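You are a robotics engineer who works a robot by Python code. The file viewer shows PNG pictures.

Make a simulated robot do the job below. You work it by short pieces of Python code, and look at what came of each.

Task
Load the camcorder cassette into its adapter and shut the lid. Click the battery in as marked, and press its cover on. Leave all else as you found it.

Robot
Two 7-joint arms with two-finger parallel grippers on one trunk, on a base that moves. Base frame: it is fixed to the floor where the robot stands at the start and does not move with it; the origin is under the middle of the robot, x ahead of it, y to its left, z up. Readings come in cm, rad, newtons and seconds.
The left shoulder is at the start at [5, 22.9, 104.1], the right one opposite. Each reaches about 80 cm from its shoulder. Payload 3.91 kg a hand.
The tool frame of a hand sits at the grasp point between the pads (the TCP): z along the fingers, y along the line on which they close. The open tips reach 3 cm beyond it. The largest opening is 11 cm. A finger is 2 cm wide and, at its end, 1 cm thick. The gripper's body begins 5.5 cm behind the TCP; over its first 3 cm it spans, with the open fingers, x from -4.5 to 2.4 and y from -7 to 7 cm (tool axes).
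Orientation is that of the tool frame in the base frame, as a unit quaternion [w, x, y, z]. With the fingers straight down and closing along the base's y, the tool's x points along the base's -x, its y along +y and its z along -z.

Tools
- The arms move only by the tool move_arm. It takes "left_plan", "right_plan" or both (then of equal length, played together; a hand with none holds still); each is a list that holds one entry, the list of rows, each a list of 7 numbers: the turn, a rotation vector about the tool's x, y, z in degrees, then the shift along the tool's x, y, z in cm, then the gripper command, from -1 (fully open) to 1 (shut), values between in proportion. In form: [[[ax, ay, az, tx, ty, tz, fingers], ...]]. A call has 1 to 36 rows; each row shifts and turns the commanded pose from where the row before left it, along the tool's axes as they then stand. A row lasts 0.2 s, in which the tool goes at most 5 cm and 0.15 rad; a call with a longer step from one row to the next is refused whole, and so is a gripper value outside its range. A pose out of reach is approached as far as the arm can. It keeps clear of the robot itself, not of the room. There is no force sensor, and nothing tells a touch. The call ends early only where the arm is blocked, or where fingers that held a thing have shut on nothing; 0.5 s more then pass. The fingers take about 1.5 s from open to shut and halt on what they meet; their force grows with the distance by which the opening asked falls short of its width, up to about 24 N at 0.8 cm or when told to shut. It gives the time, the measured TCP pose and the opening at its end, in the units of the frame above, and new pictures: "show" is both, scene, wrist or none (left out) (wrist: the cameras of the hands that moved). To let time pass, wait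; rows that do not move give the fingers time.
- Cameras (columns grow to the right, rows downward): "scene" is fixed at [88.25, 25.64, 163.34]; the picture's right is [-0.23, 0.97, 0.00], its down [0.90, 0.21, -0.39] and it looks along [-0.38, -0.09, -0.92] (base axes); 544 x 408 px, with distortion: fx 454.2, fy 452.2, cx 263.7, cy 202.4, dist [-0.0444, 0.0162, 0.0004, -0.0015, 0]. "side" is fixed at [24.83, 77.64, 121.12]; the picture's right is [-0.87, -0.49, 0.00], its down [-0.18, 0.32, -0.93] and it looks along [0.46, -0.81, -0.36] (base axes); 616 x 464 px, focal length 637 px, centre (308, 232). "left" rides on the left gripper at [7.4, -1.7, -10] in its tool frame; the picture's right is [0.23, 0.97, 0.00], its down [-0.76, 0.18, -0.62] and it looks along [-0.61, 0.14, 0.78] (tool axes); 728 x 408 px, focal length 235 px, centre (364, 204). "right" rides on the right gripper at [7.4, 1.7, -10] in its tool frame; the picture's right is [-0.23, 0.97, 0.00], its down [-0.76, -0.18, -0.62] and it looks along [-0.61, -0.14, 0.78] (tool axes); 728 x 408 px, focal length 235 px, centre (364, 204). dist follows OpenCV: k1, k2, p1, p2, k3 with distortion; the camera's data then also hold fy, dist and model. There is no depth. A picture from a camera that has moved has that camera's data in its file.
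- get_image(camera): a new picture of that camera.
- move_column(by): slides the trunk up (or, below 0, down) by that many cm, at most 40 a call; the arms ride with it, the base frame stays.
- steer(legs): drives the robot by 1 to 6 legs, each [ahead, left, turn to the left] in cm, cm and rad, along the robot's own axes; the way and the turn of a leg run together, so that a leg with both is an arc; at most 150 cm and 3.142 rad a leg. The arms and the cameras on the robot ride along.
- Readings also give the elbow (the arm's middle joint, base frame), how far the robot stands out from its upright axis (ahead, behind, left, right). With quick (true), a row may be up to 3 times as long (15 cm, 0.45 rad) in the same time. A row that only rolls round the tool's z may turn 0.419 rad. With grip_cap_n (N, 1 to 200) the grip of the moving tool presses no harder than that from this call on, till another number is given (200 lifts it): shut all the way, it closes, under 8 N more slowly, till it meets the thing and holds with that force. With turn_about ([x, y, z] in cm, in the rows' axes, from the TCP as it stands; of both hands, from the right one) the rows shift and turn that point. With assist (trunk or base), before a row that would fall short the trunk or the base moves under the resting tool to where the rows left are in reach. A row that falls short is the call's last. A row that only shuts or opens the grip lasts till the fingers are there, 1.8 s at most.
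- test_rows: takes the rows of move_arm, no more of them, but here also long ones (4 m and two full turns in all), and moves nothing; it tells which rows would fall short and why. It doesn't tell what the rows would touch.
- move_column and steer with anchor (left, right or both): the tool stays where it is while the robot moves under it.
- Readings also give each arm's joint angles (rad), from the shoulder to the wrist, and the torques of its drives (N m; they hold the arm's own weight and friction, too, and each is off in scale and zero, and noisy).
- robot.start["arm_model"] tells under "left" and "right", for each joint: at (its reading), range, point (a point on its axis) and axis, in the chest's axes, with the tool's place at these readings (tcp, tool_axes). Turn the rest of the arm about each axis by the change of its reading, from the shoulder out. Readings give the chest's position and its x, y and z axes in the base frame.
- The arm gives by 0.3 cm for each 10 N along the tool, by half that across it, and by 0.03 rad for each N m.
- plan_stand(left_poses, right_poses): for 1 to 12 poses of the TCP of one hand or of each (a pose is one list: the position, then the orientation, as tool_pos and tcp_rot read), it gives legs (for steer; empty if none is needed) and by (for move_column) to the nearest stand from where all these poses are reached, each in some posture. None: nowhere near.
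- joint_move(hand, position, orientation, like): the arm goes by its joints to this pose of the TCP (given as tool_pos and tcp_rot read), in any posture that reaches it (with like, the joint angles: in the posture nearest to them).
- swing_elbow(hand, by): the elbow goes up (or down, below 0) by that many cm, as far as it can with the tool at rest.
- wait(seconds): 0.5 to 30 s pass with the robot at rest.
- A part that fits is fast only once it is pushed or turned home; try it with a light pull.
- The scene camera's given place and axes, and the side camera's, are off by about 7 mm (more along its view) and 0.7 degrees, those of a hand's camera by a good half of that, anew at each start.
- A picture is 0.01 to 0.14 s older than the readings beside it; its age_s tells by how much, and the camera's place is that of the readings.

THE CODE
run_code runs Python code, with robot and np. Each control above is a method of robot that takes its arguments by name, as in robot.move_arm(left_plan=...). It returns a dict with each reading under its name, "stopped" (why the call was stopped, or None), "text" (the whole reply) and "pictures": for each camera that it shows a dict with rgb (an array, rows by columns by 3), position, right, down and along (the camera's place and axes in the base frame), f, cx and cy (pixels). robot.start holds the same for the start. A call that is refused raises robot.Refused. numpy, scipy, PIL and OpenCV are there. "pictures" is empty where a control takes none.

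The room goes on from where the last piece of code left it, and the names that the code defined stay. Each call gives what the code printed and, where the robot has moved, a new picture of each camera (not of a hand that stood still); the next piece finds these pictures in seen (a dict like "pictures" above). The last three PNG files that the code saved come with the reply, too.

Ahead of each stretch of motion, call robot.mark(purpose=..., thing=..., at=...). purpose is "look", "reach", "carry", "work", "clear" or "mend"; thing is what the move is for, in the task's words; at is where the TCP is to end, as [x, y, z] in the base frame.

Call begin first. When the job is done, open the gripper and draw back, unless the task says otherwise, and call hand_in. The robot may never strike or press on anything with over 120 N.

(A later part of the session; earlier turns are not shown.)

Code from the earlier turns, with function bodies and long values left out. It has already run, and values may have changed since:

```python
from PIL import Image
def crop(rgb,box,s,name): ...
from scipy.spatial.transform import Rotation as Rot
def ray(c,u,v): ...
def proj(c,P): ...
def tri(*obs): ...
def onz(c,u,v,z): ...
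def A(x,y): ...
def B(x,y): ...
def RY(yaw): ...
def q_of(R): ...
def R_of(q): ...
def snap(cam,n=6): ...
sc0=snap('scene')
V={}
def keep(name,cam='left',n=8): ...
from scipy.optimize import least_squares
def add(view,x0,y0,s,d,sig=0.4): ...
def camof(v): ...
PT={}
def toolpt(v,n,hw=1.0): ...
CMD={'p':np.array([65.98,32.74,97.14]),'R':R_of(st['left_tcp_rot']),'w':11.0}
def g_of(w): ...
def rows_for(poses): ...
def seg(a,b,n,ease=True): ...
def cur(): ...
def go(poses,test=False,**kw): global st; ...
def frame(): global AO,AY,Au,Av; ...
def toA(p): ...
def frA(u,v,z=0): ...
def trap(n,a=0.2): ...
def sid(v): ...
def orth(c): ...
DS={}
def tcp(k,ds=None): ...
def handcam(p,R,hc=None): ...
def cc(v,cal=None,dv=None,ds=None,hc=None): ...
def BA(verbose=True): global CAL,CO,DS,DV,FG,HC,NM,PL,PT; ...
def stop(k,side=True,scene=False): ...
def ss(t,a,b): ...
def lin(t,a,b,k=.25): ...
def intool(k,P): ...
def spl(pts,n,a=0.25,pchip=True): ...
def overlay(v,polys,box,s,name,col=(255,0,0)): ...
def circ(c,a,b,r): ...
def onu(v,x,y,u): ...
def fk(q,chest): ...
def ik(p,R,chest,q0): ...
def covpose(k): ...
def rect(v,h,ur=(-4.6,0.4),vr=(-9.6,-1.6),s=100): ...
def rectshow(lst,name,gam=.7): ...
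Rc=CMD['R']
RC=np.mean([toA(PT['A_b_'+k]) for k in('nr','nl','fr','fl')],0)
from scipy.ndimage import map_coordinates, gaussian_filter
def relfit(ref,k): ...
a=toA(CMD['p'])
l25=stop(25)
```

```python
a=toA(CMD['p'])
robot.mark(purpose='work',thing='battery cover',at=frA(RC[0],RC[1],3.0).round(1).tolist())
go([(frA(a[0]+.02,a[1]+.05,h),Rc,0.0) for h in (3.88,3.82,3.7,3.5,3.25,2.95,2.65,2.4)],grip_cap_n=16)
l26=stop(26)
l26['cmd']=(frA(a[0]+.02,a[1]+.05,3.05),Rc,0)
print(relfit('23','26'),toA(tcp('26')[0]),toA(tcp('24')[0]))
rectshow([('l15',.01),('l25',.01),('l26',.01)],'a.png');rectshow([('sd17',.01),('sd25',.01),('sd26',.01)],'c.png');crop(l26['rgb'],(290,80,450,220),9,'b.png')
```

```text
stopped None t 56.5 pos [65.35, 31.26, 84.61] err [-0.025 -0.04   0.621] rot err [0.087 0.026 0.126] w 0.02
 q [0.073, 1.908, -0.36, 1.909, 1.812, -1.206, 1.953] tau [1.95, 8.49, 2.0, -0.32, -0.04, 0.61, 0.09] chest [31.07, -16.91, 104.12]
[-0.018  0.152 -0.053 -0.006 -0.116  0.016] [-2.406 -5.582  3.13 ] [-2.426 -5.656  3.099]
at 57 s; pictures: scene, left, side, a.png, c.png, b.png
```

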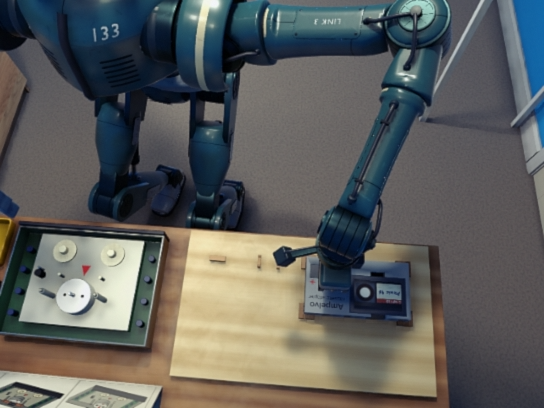

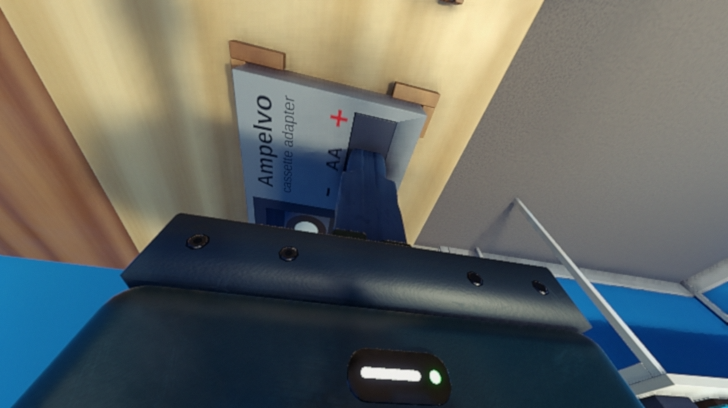

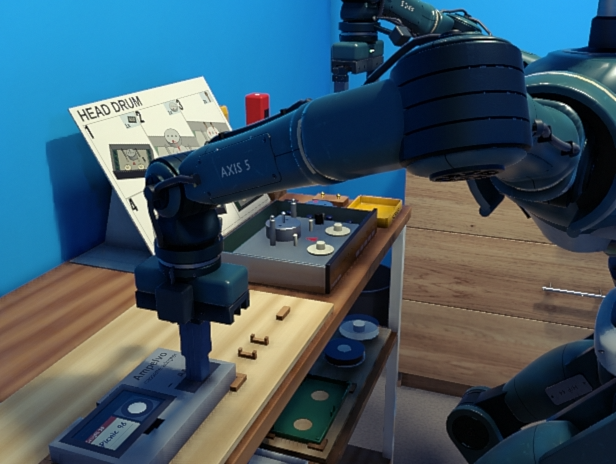

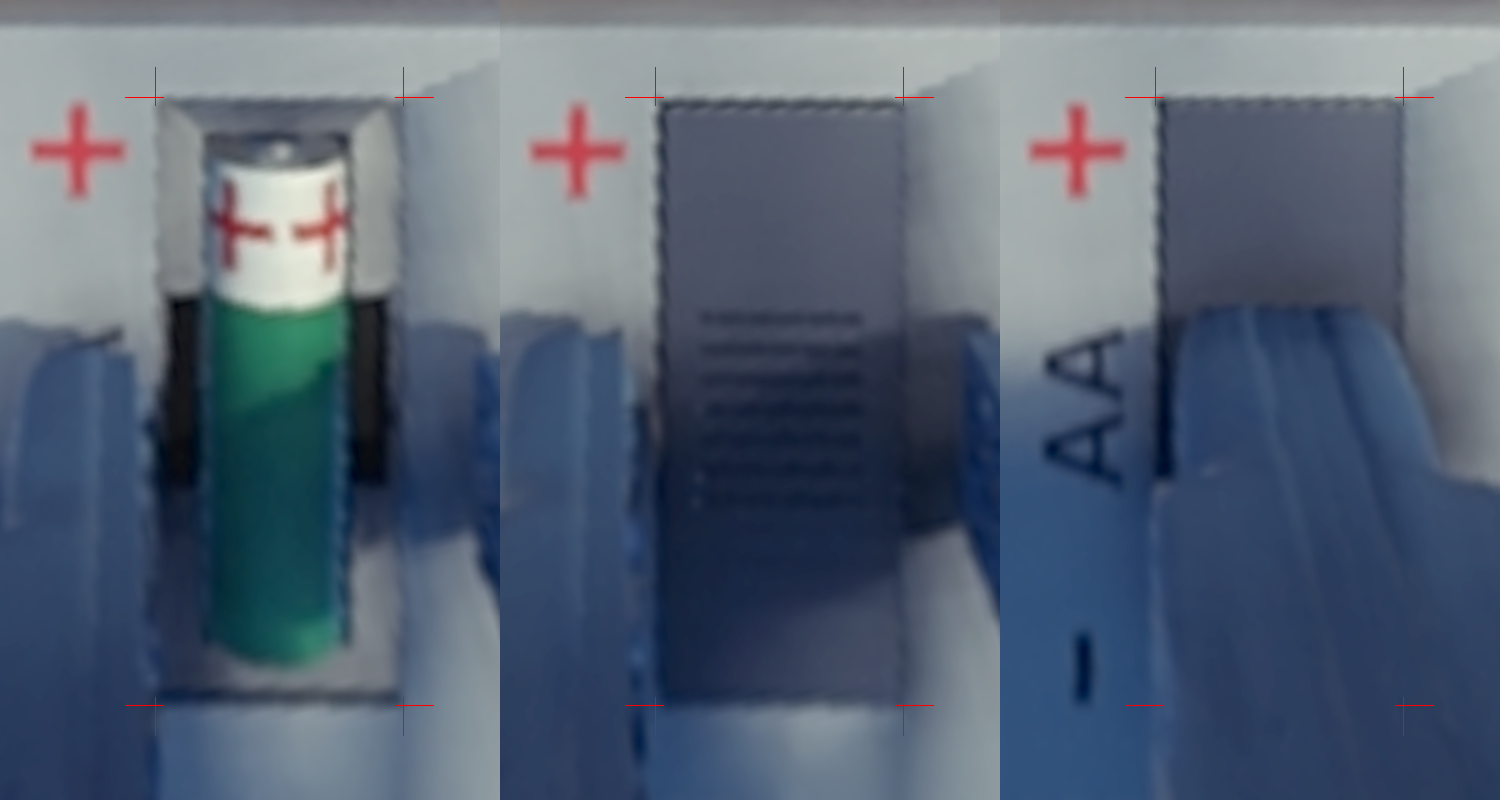

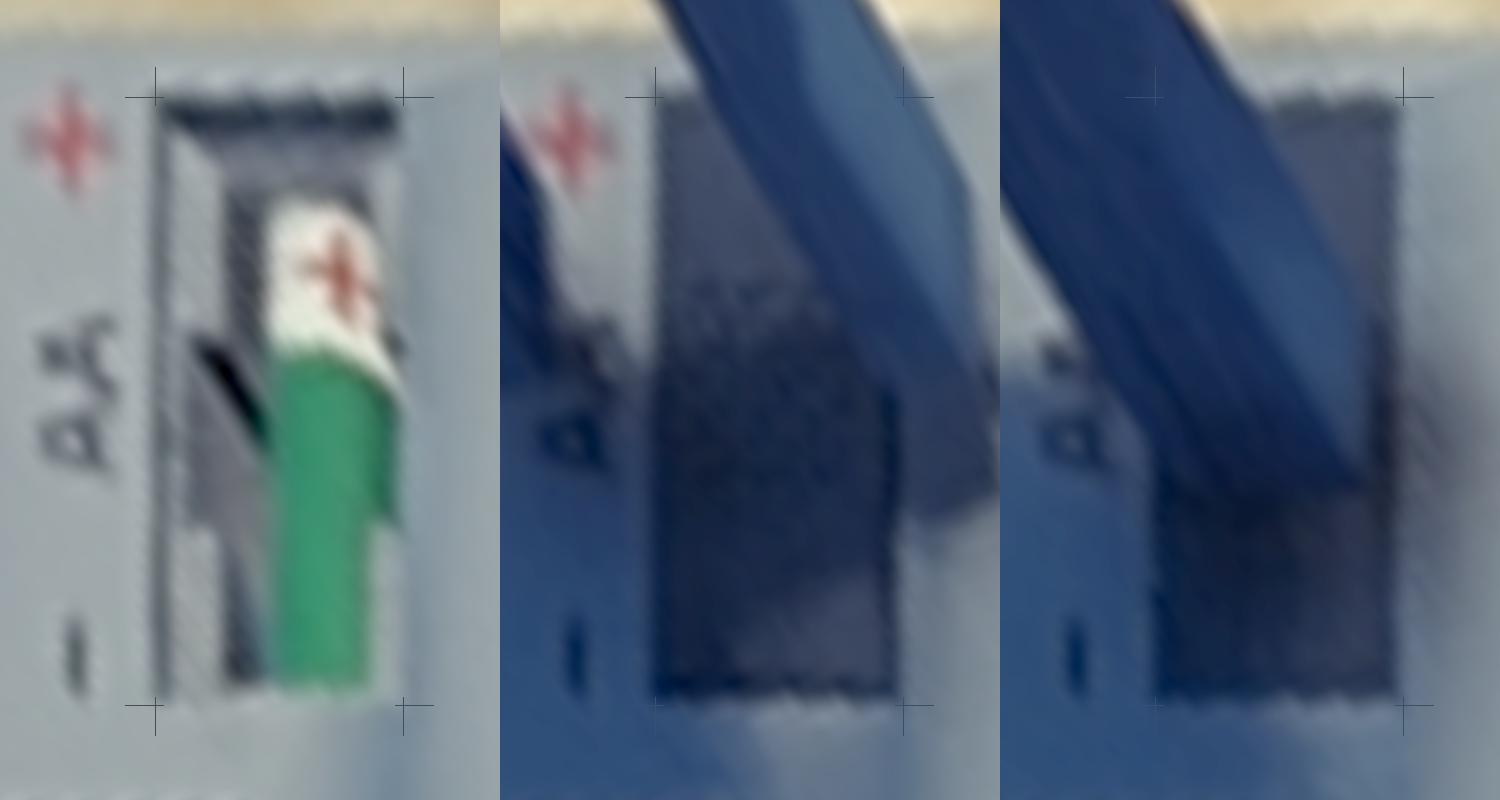

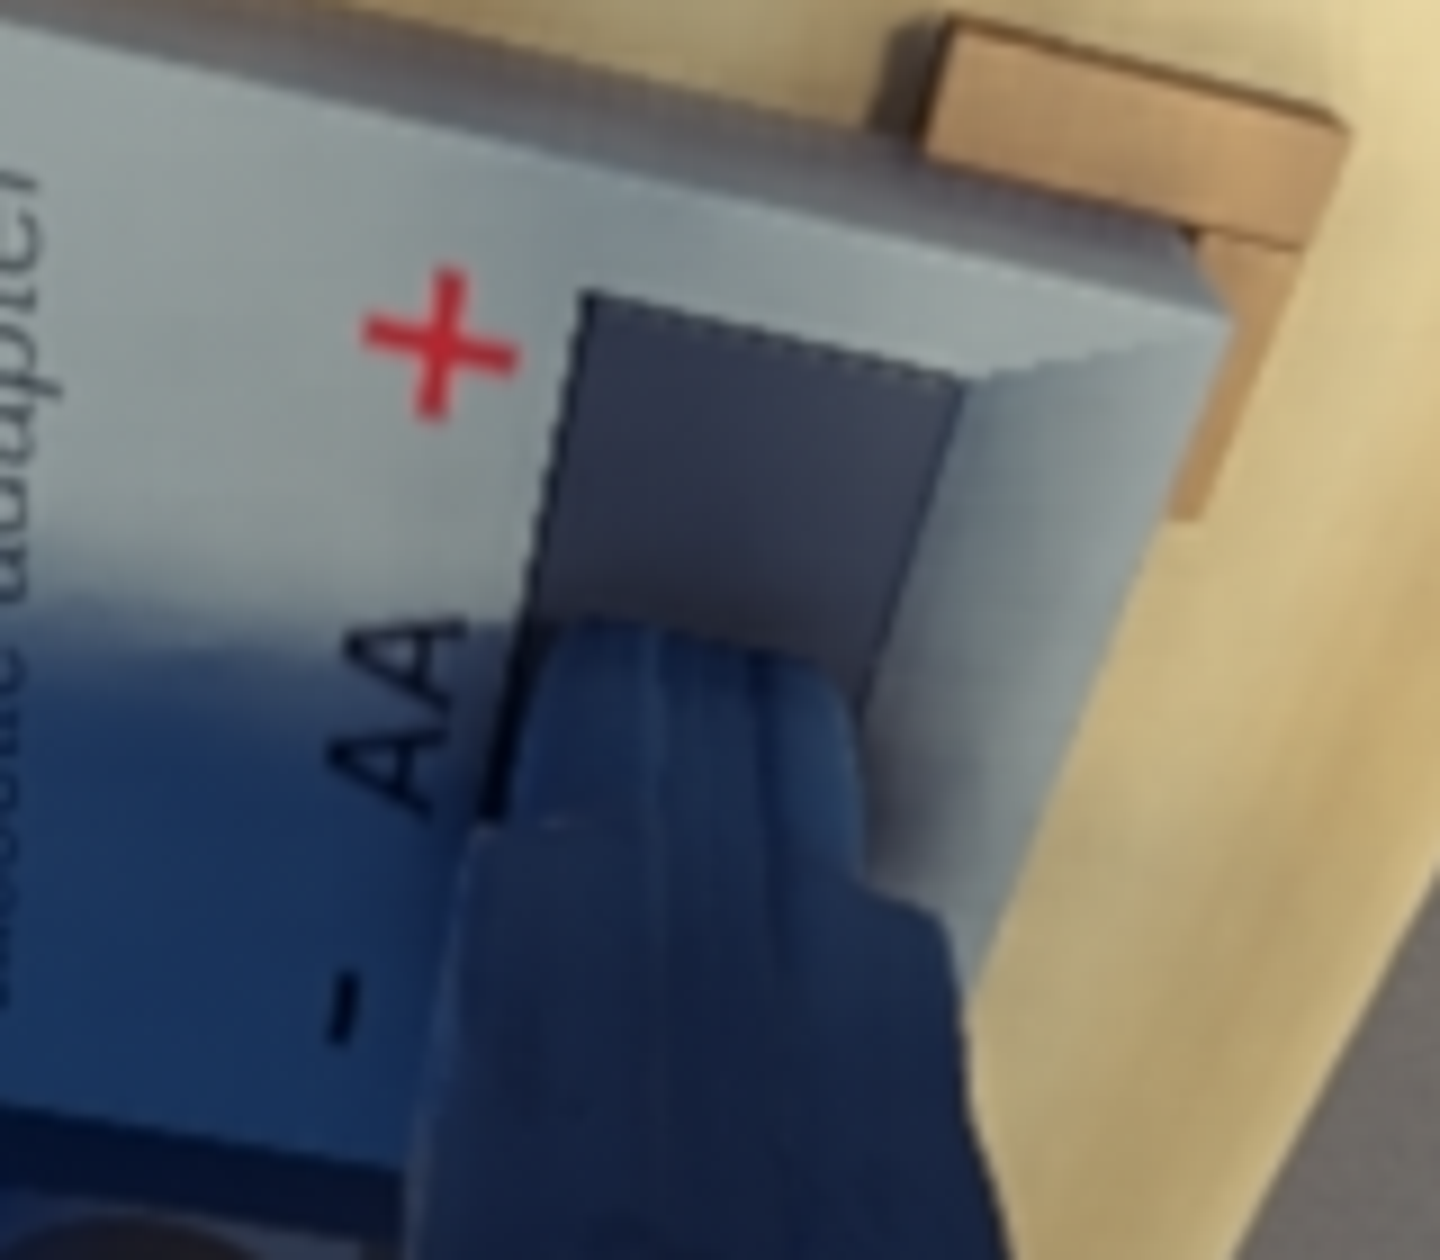

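```python
a=toA(CMD['p'])
robot.mark(purpose='clear',thing='battery cover',at=[56,28,98])
go([(frA(a[0],a[1],3.1),Rc,0.0),(frA(a[0],a[1],3.9),Rc,0.0),(frA(a[0]-.1,a[1],4.7),Rc,11.0),(frA(a[0]-.3,a[1],5.3),Rc,11.0)])
l27=stop(27)
print(relfit('22','27'))
rectshow([('l25',.01),('l26',.01),('l27',.01)],'a.png');rectshow([('sd17',.01),('sd25',.01),('sd27',.01)],'c.png');crop(V['sd27']['rgb'],(40,330,260,464),6.5,'b.png')
```

```text
stopped None t 57.8 pos [65.05, 31.23, 86.83] err [-0.029 -0.022 -0.059] rot err [-0.013  0.261  0.038] w 6.03
 q [0.127, 1.948, -0.367, 1.916, 1.862, -1.243, 1.936] tau [5.59, 14.84, 4.24, -1.22, 0.08, 0.07, 0.09] chest [31.21, -16.83, 103.96]
[-0.209  0.015  1.564 -0.218 -0.07  -0.   ]
at 58 s; pictures: scene, left, side, a.png, c.png, b.png
```

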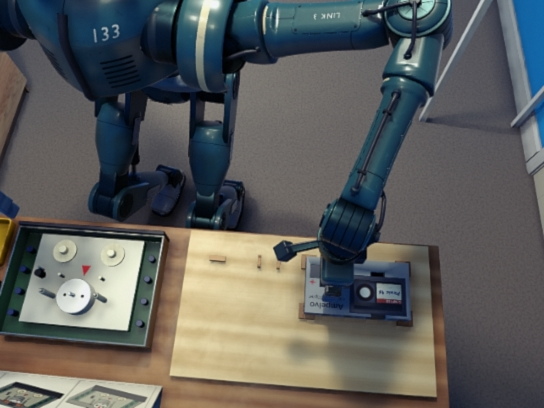

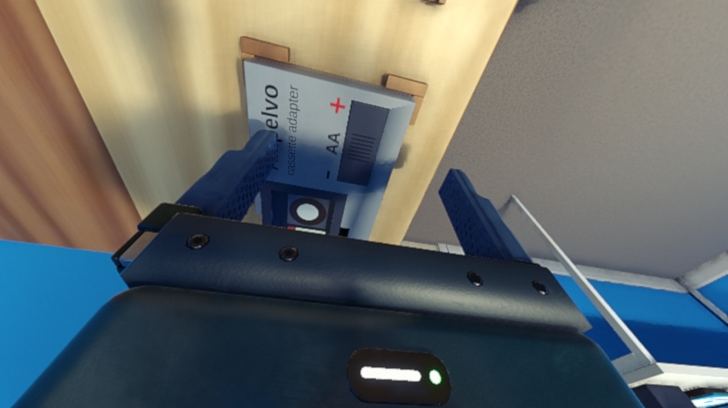

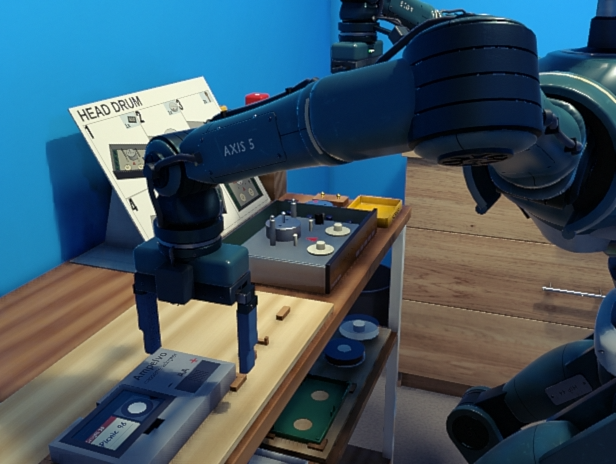

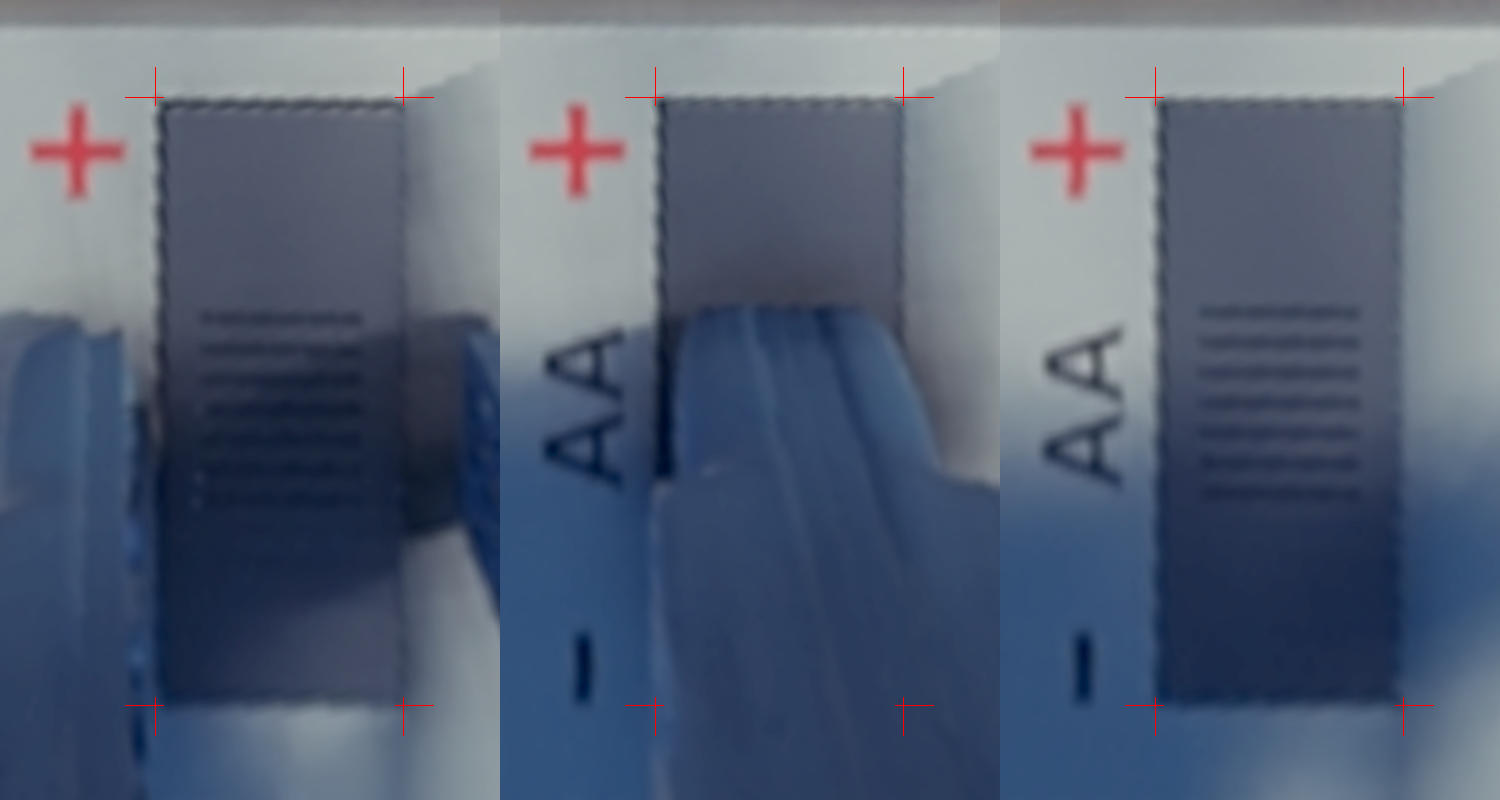

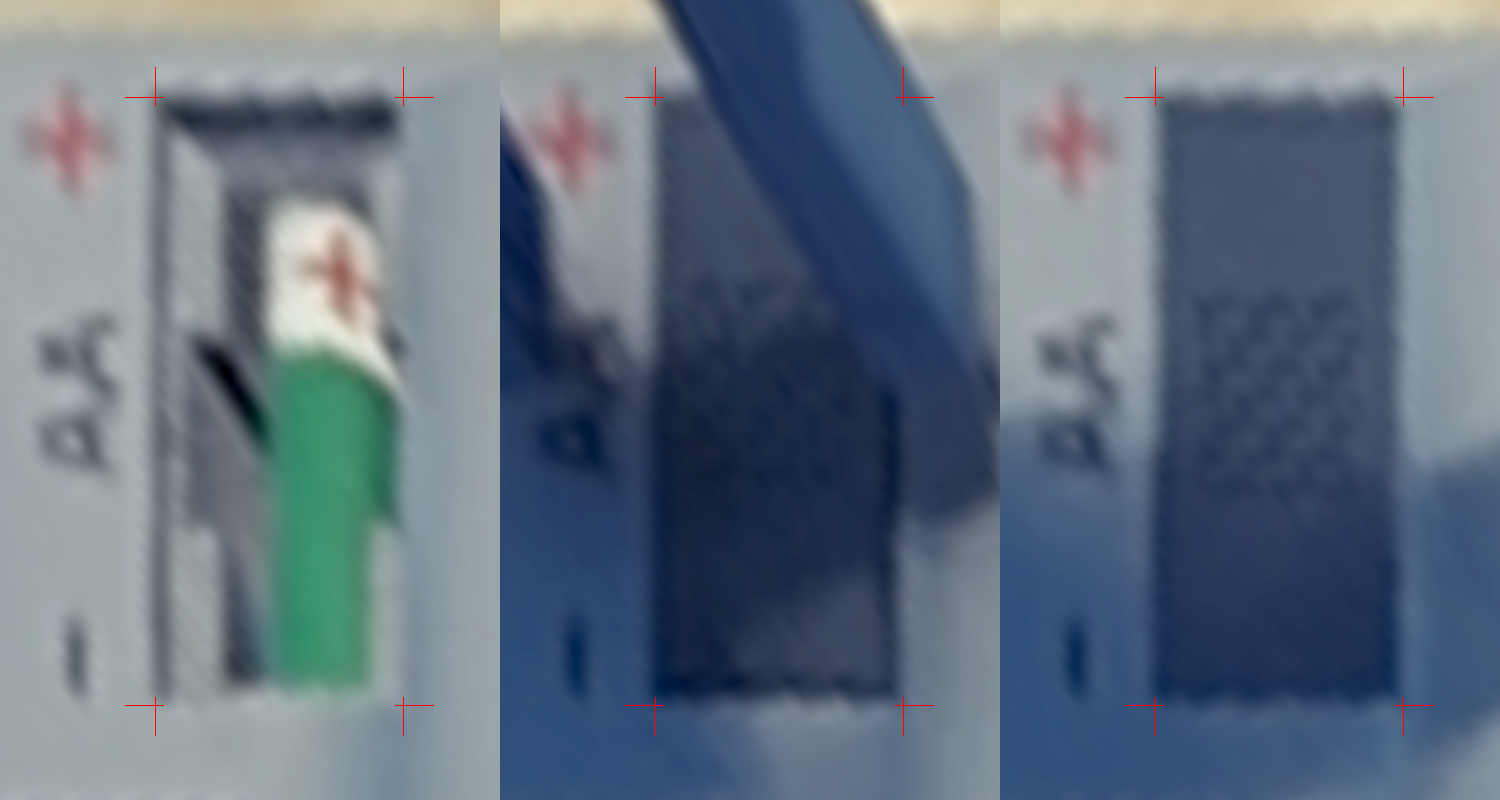

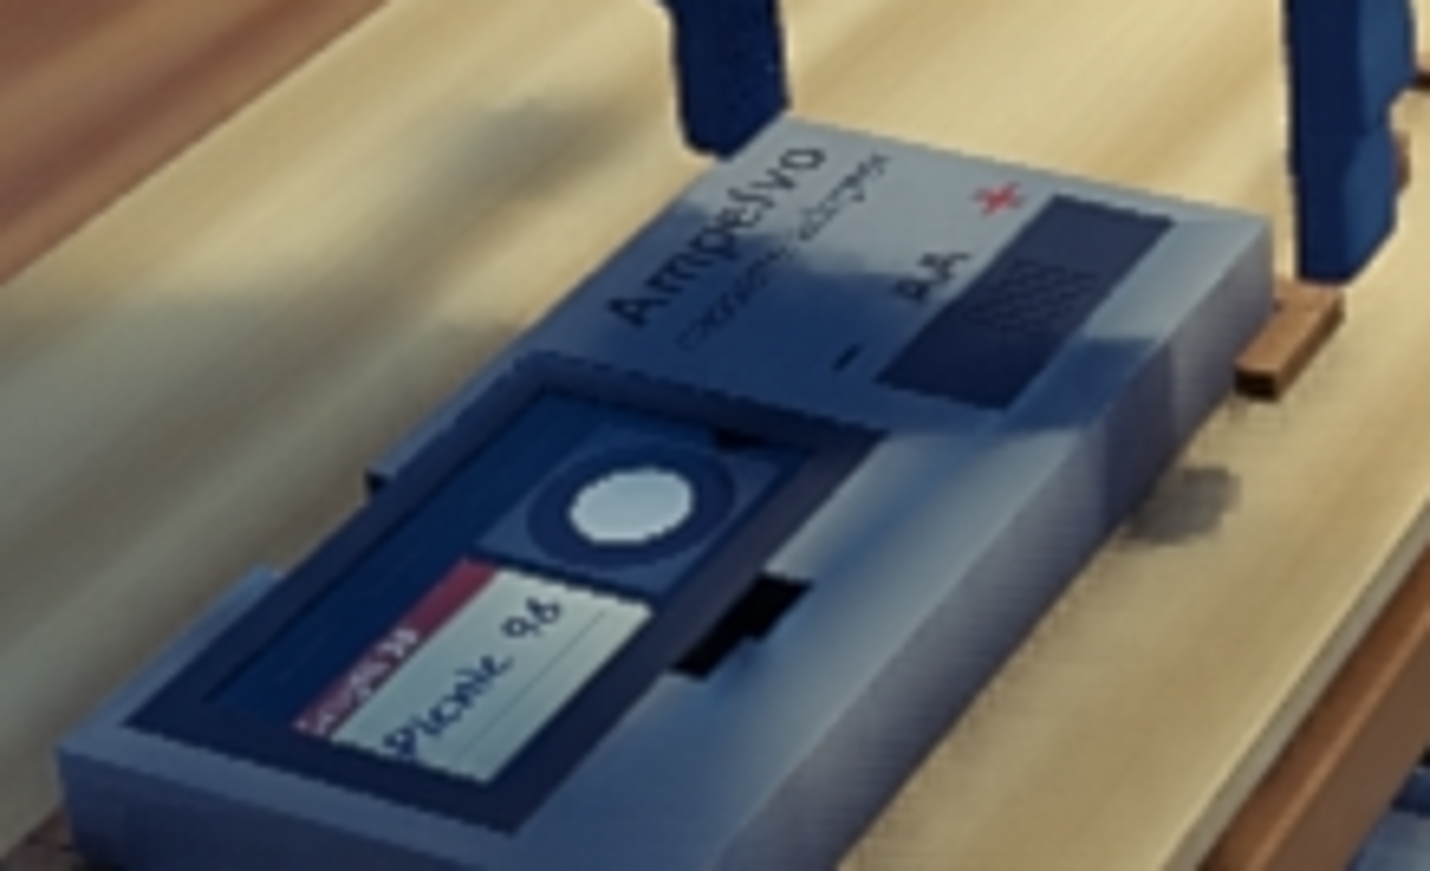

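```python
robot.mark(purpose='clear',thing='adapter',at=[56,29,100])
go(seg(cur(),(np.array([56,29,100.]),Rc,11.0),7))
scf=snap('scene',2);sdf=snap('side',2)
Image.fromarray(np.vstack([sc0['rgb'][210:,:460],scf['rgb'][210:,:460]])).resize((1380,1188),Image.BICUBIC).save('a.png');crop(sdf['rgb'],(40,330,260,464),6.5,'b.png')
```

```text
stopped None t 60.1 pos [56.05, 28.82, 100.12] err [ 0.05 -0.18  0.12] rot err [-0.     0.1    0.038] w 10.99
 q [0.602, 2.316, -0.531, 2.103, 2.189, -1.445, 1.81] tau [1.52, 9.61, 3.67, -2.97, 0.06, -0.01, 0.06] chest [31.2, -16.84, 103.96]
at 60 s; pictures: scene, left, side, a.png, b.png
```

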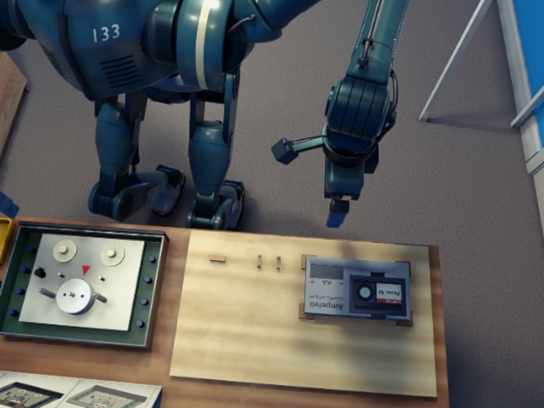

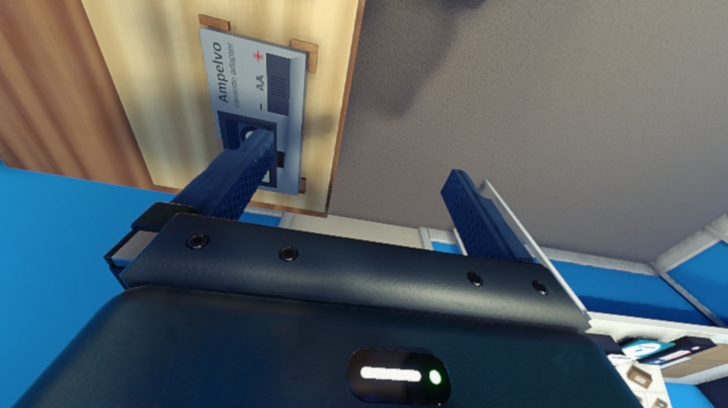

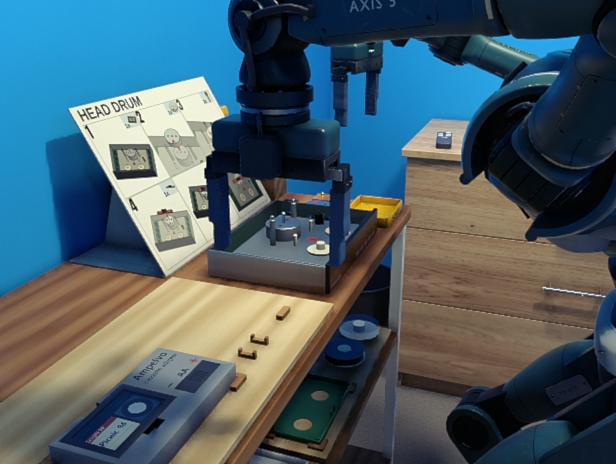

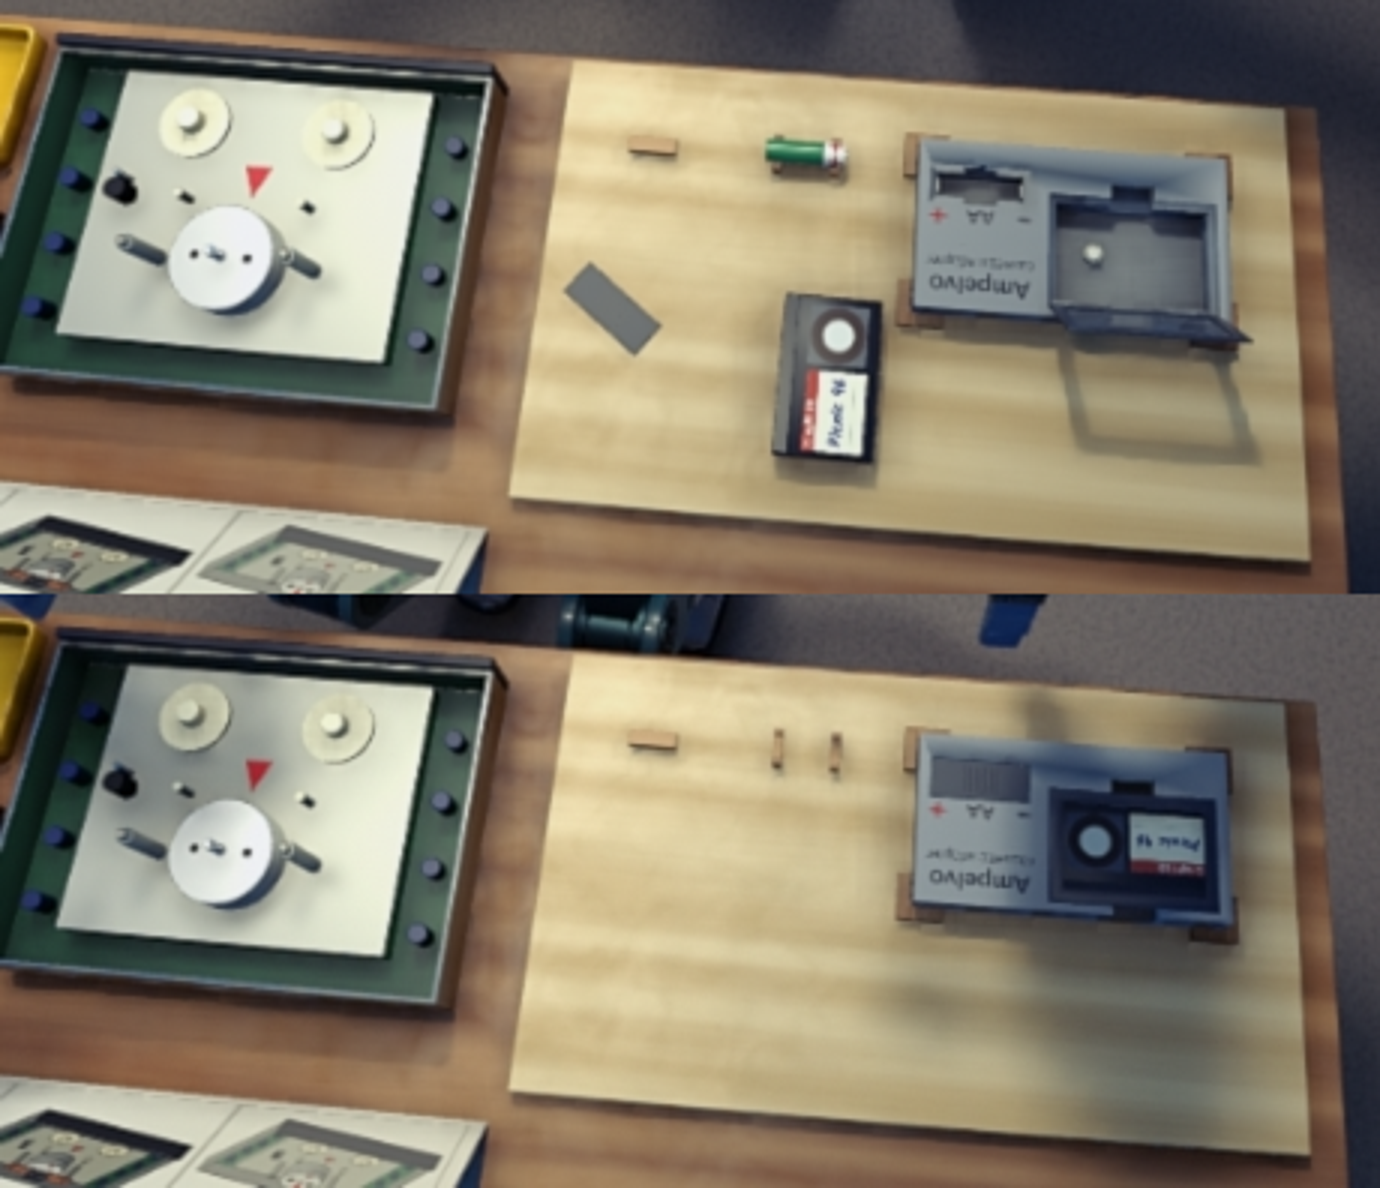

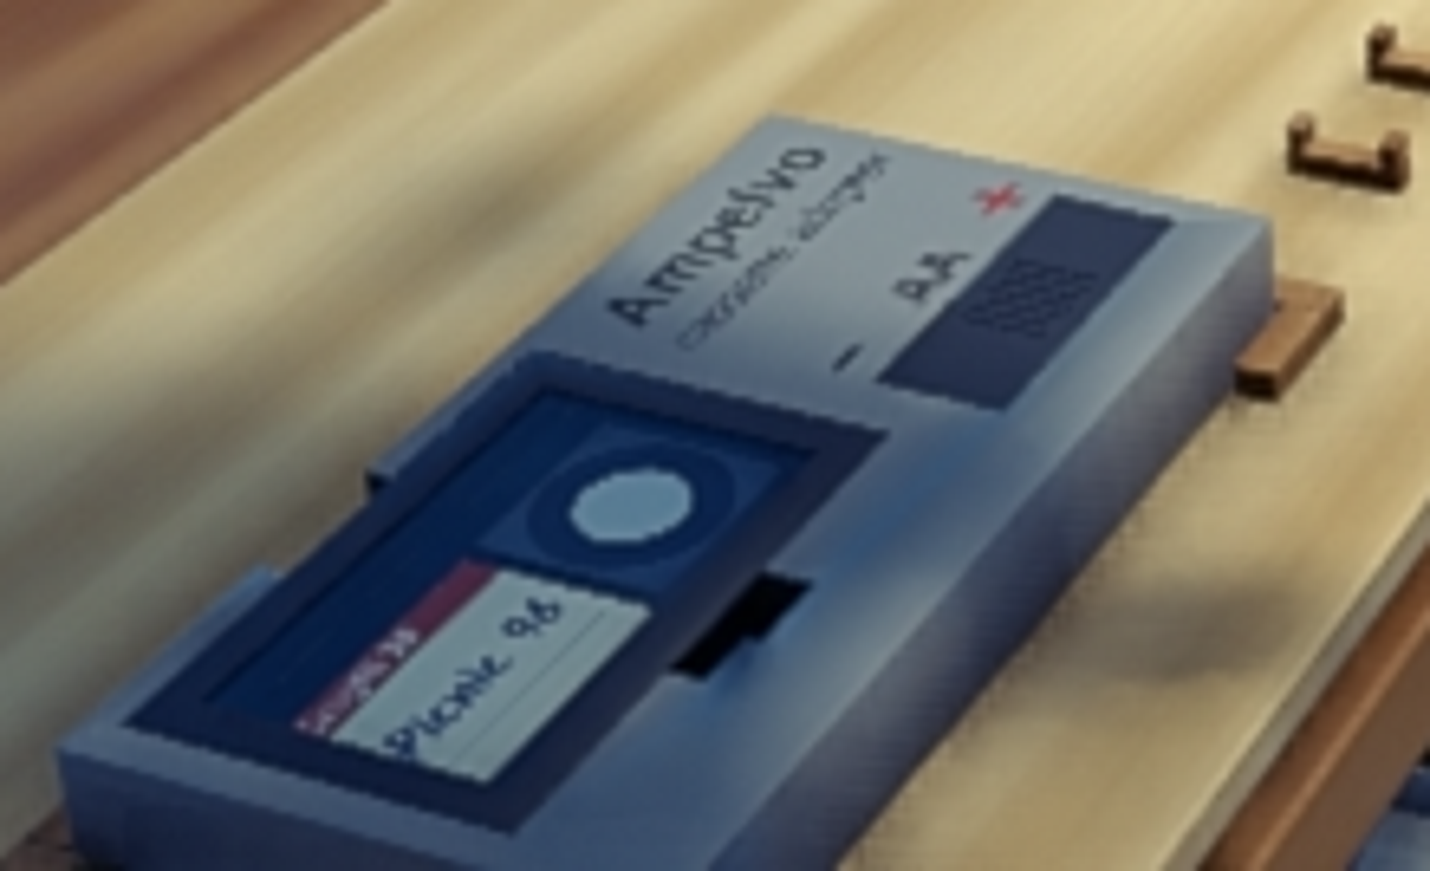

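Request:
hand_in()

```text
Handed in.
```

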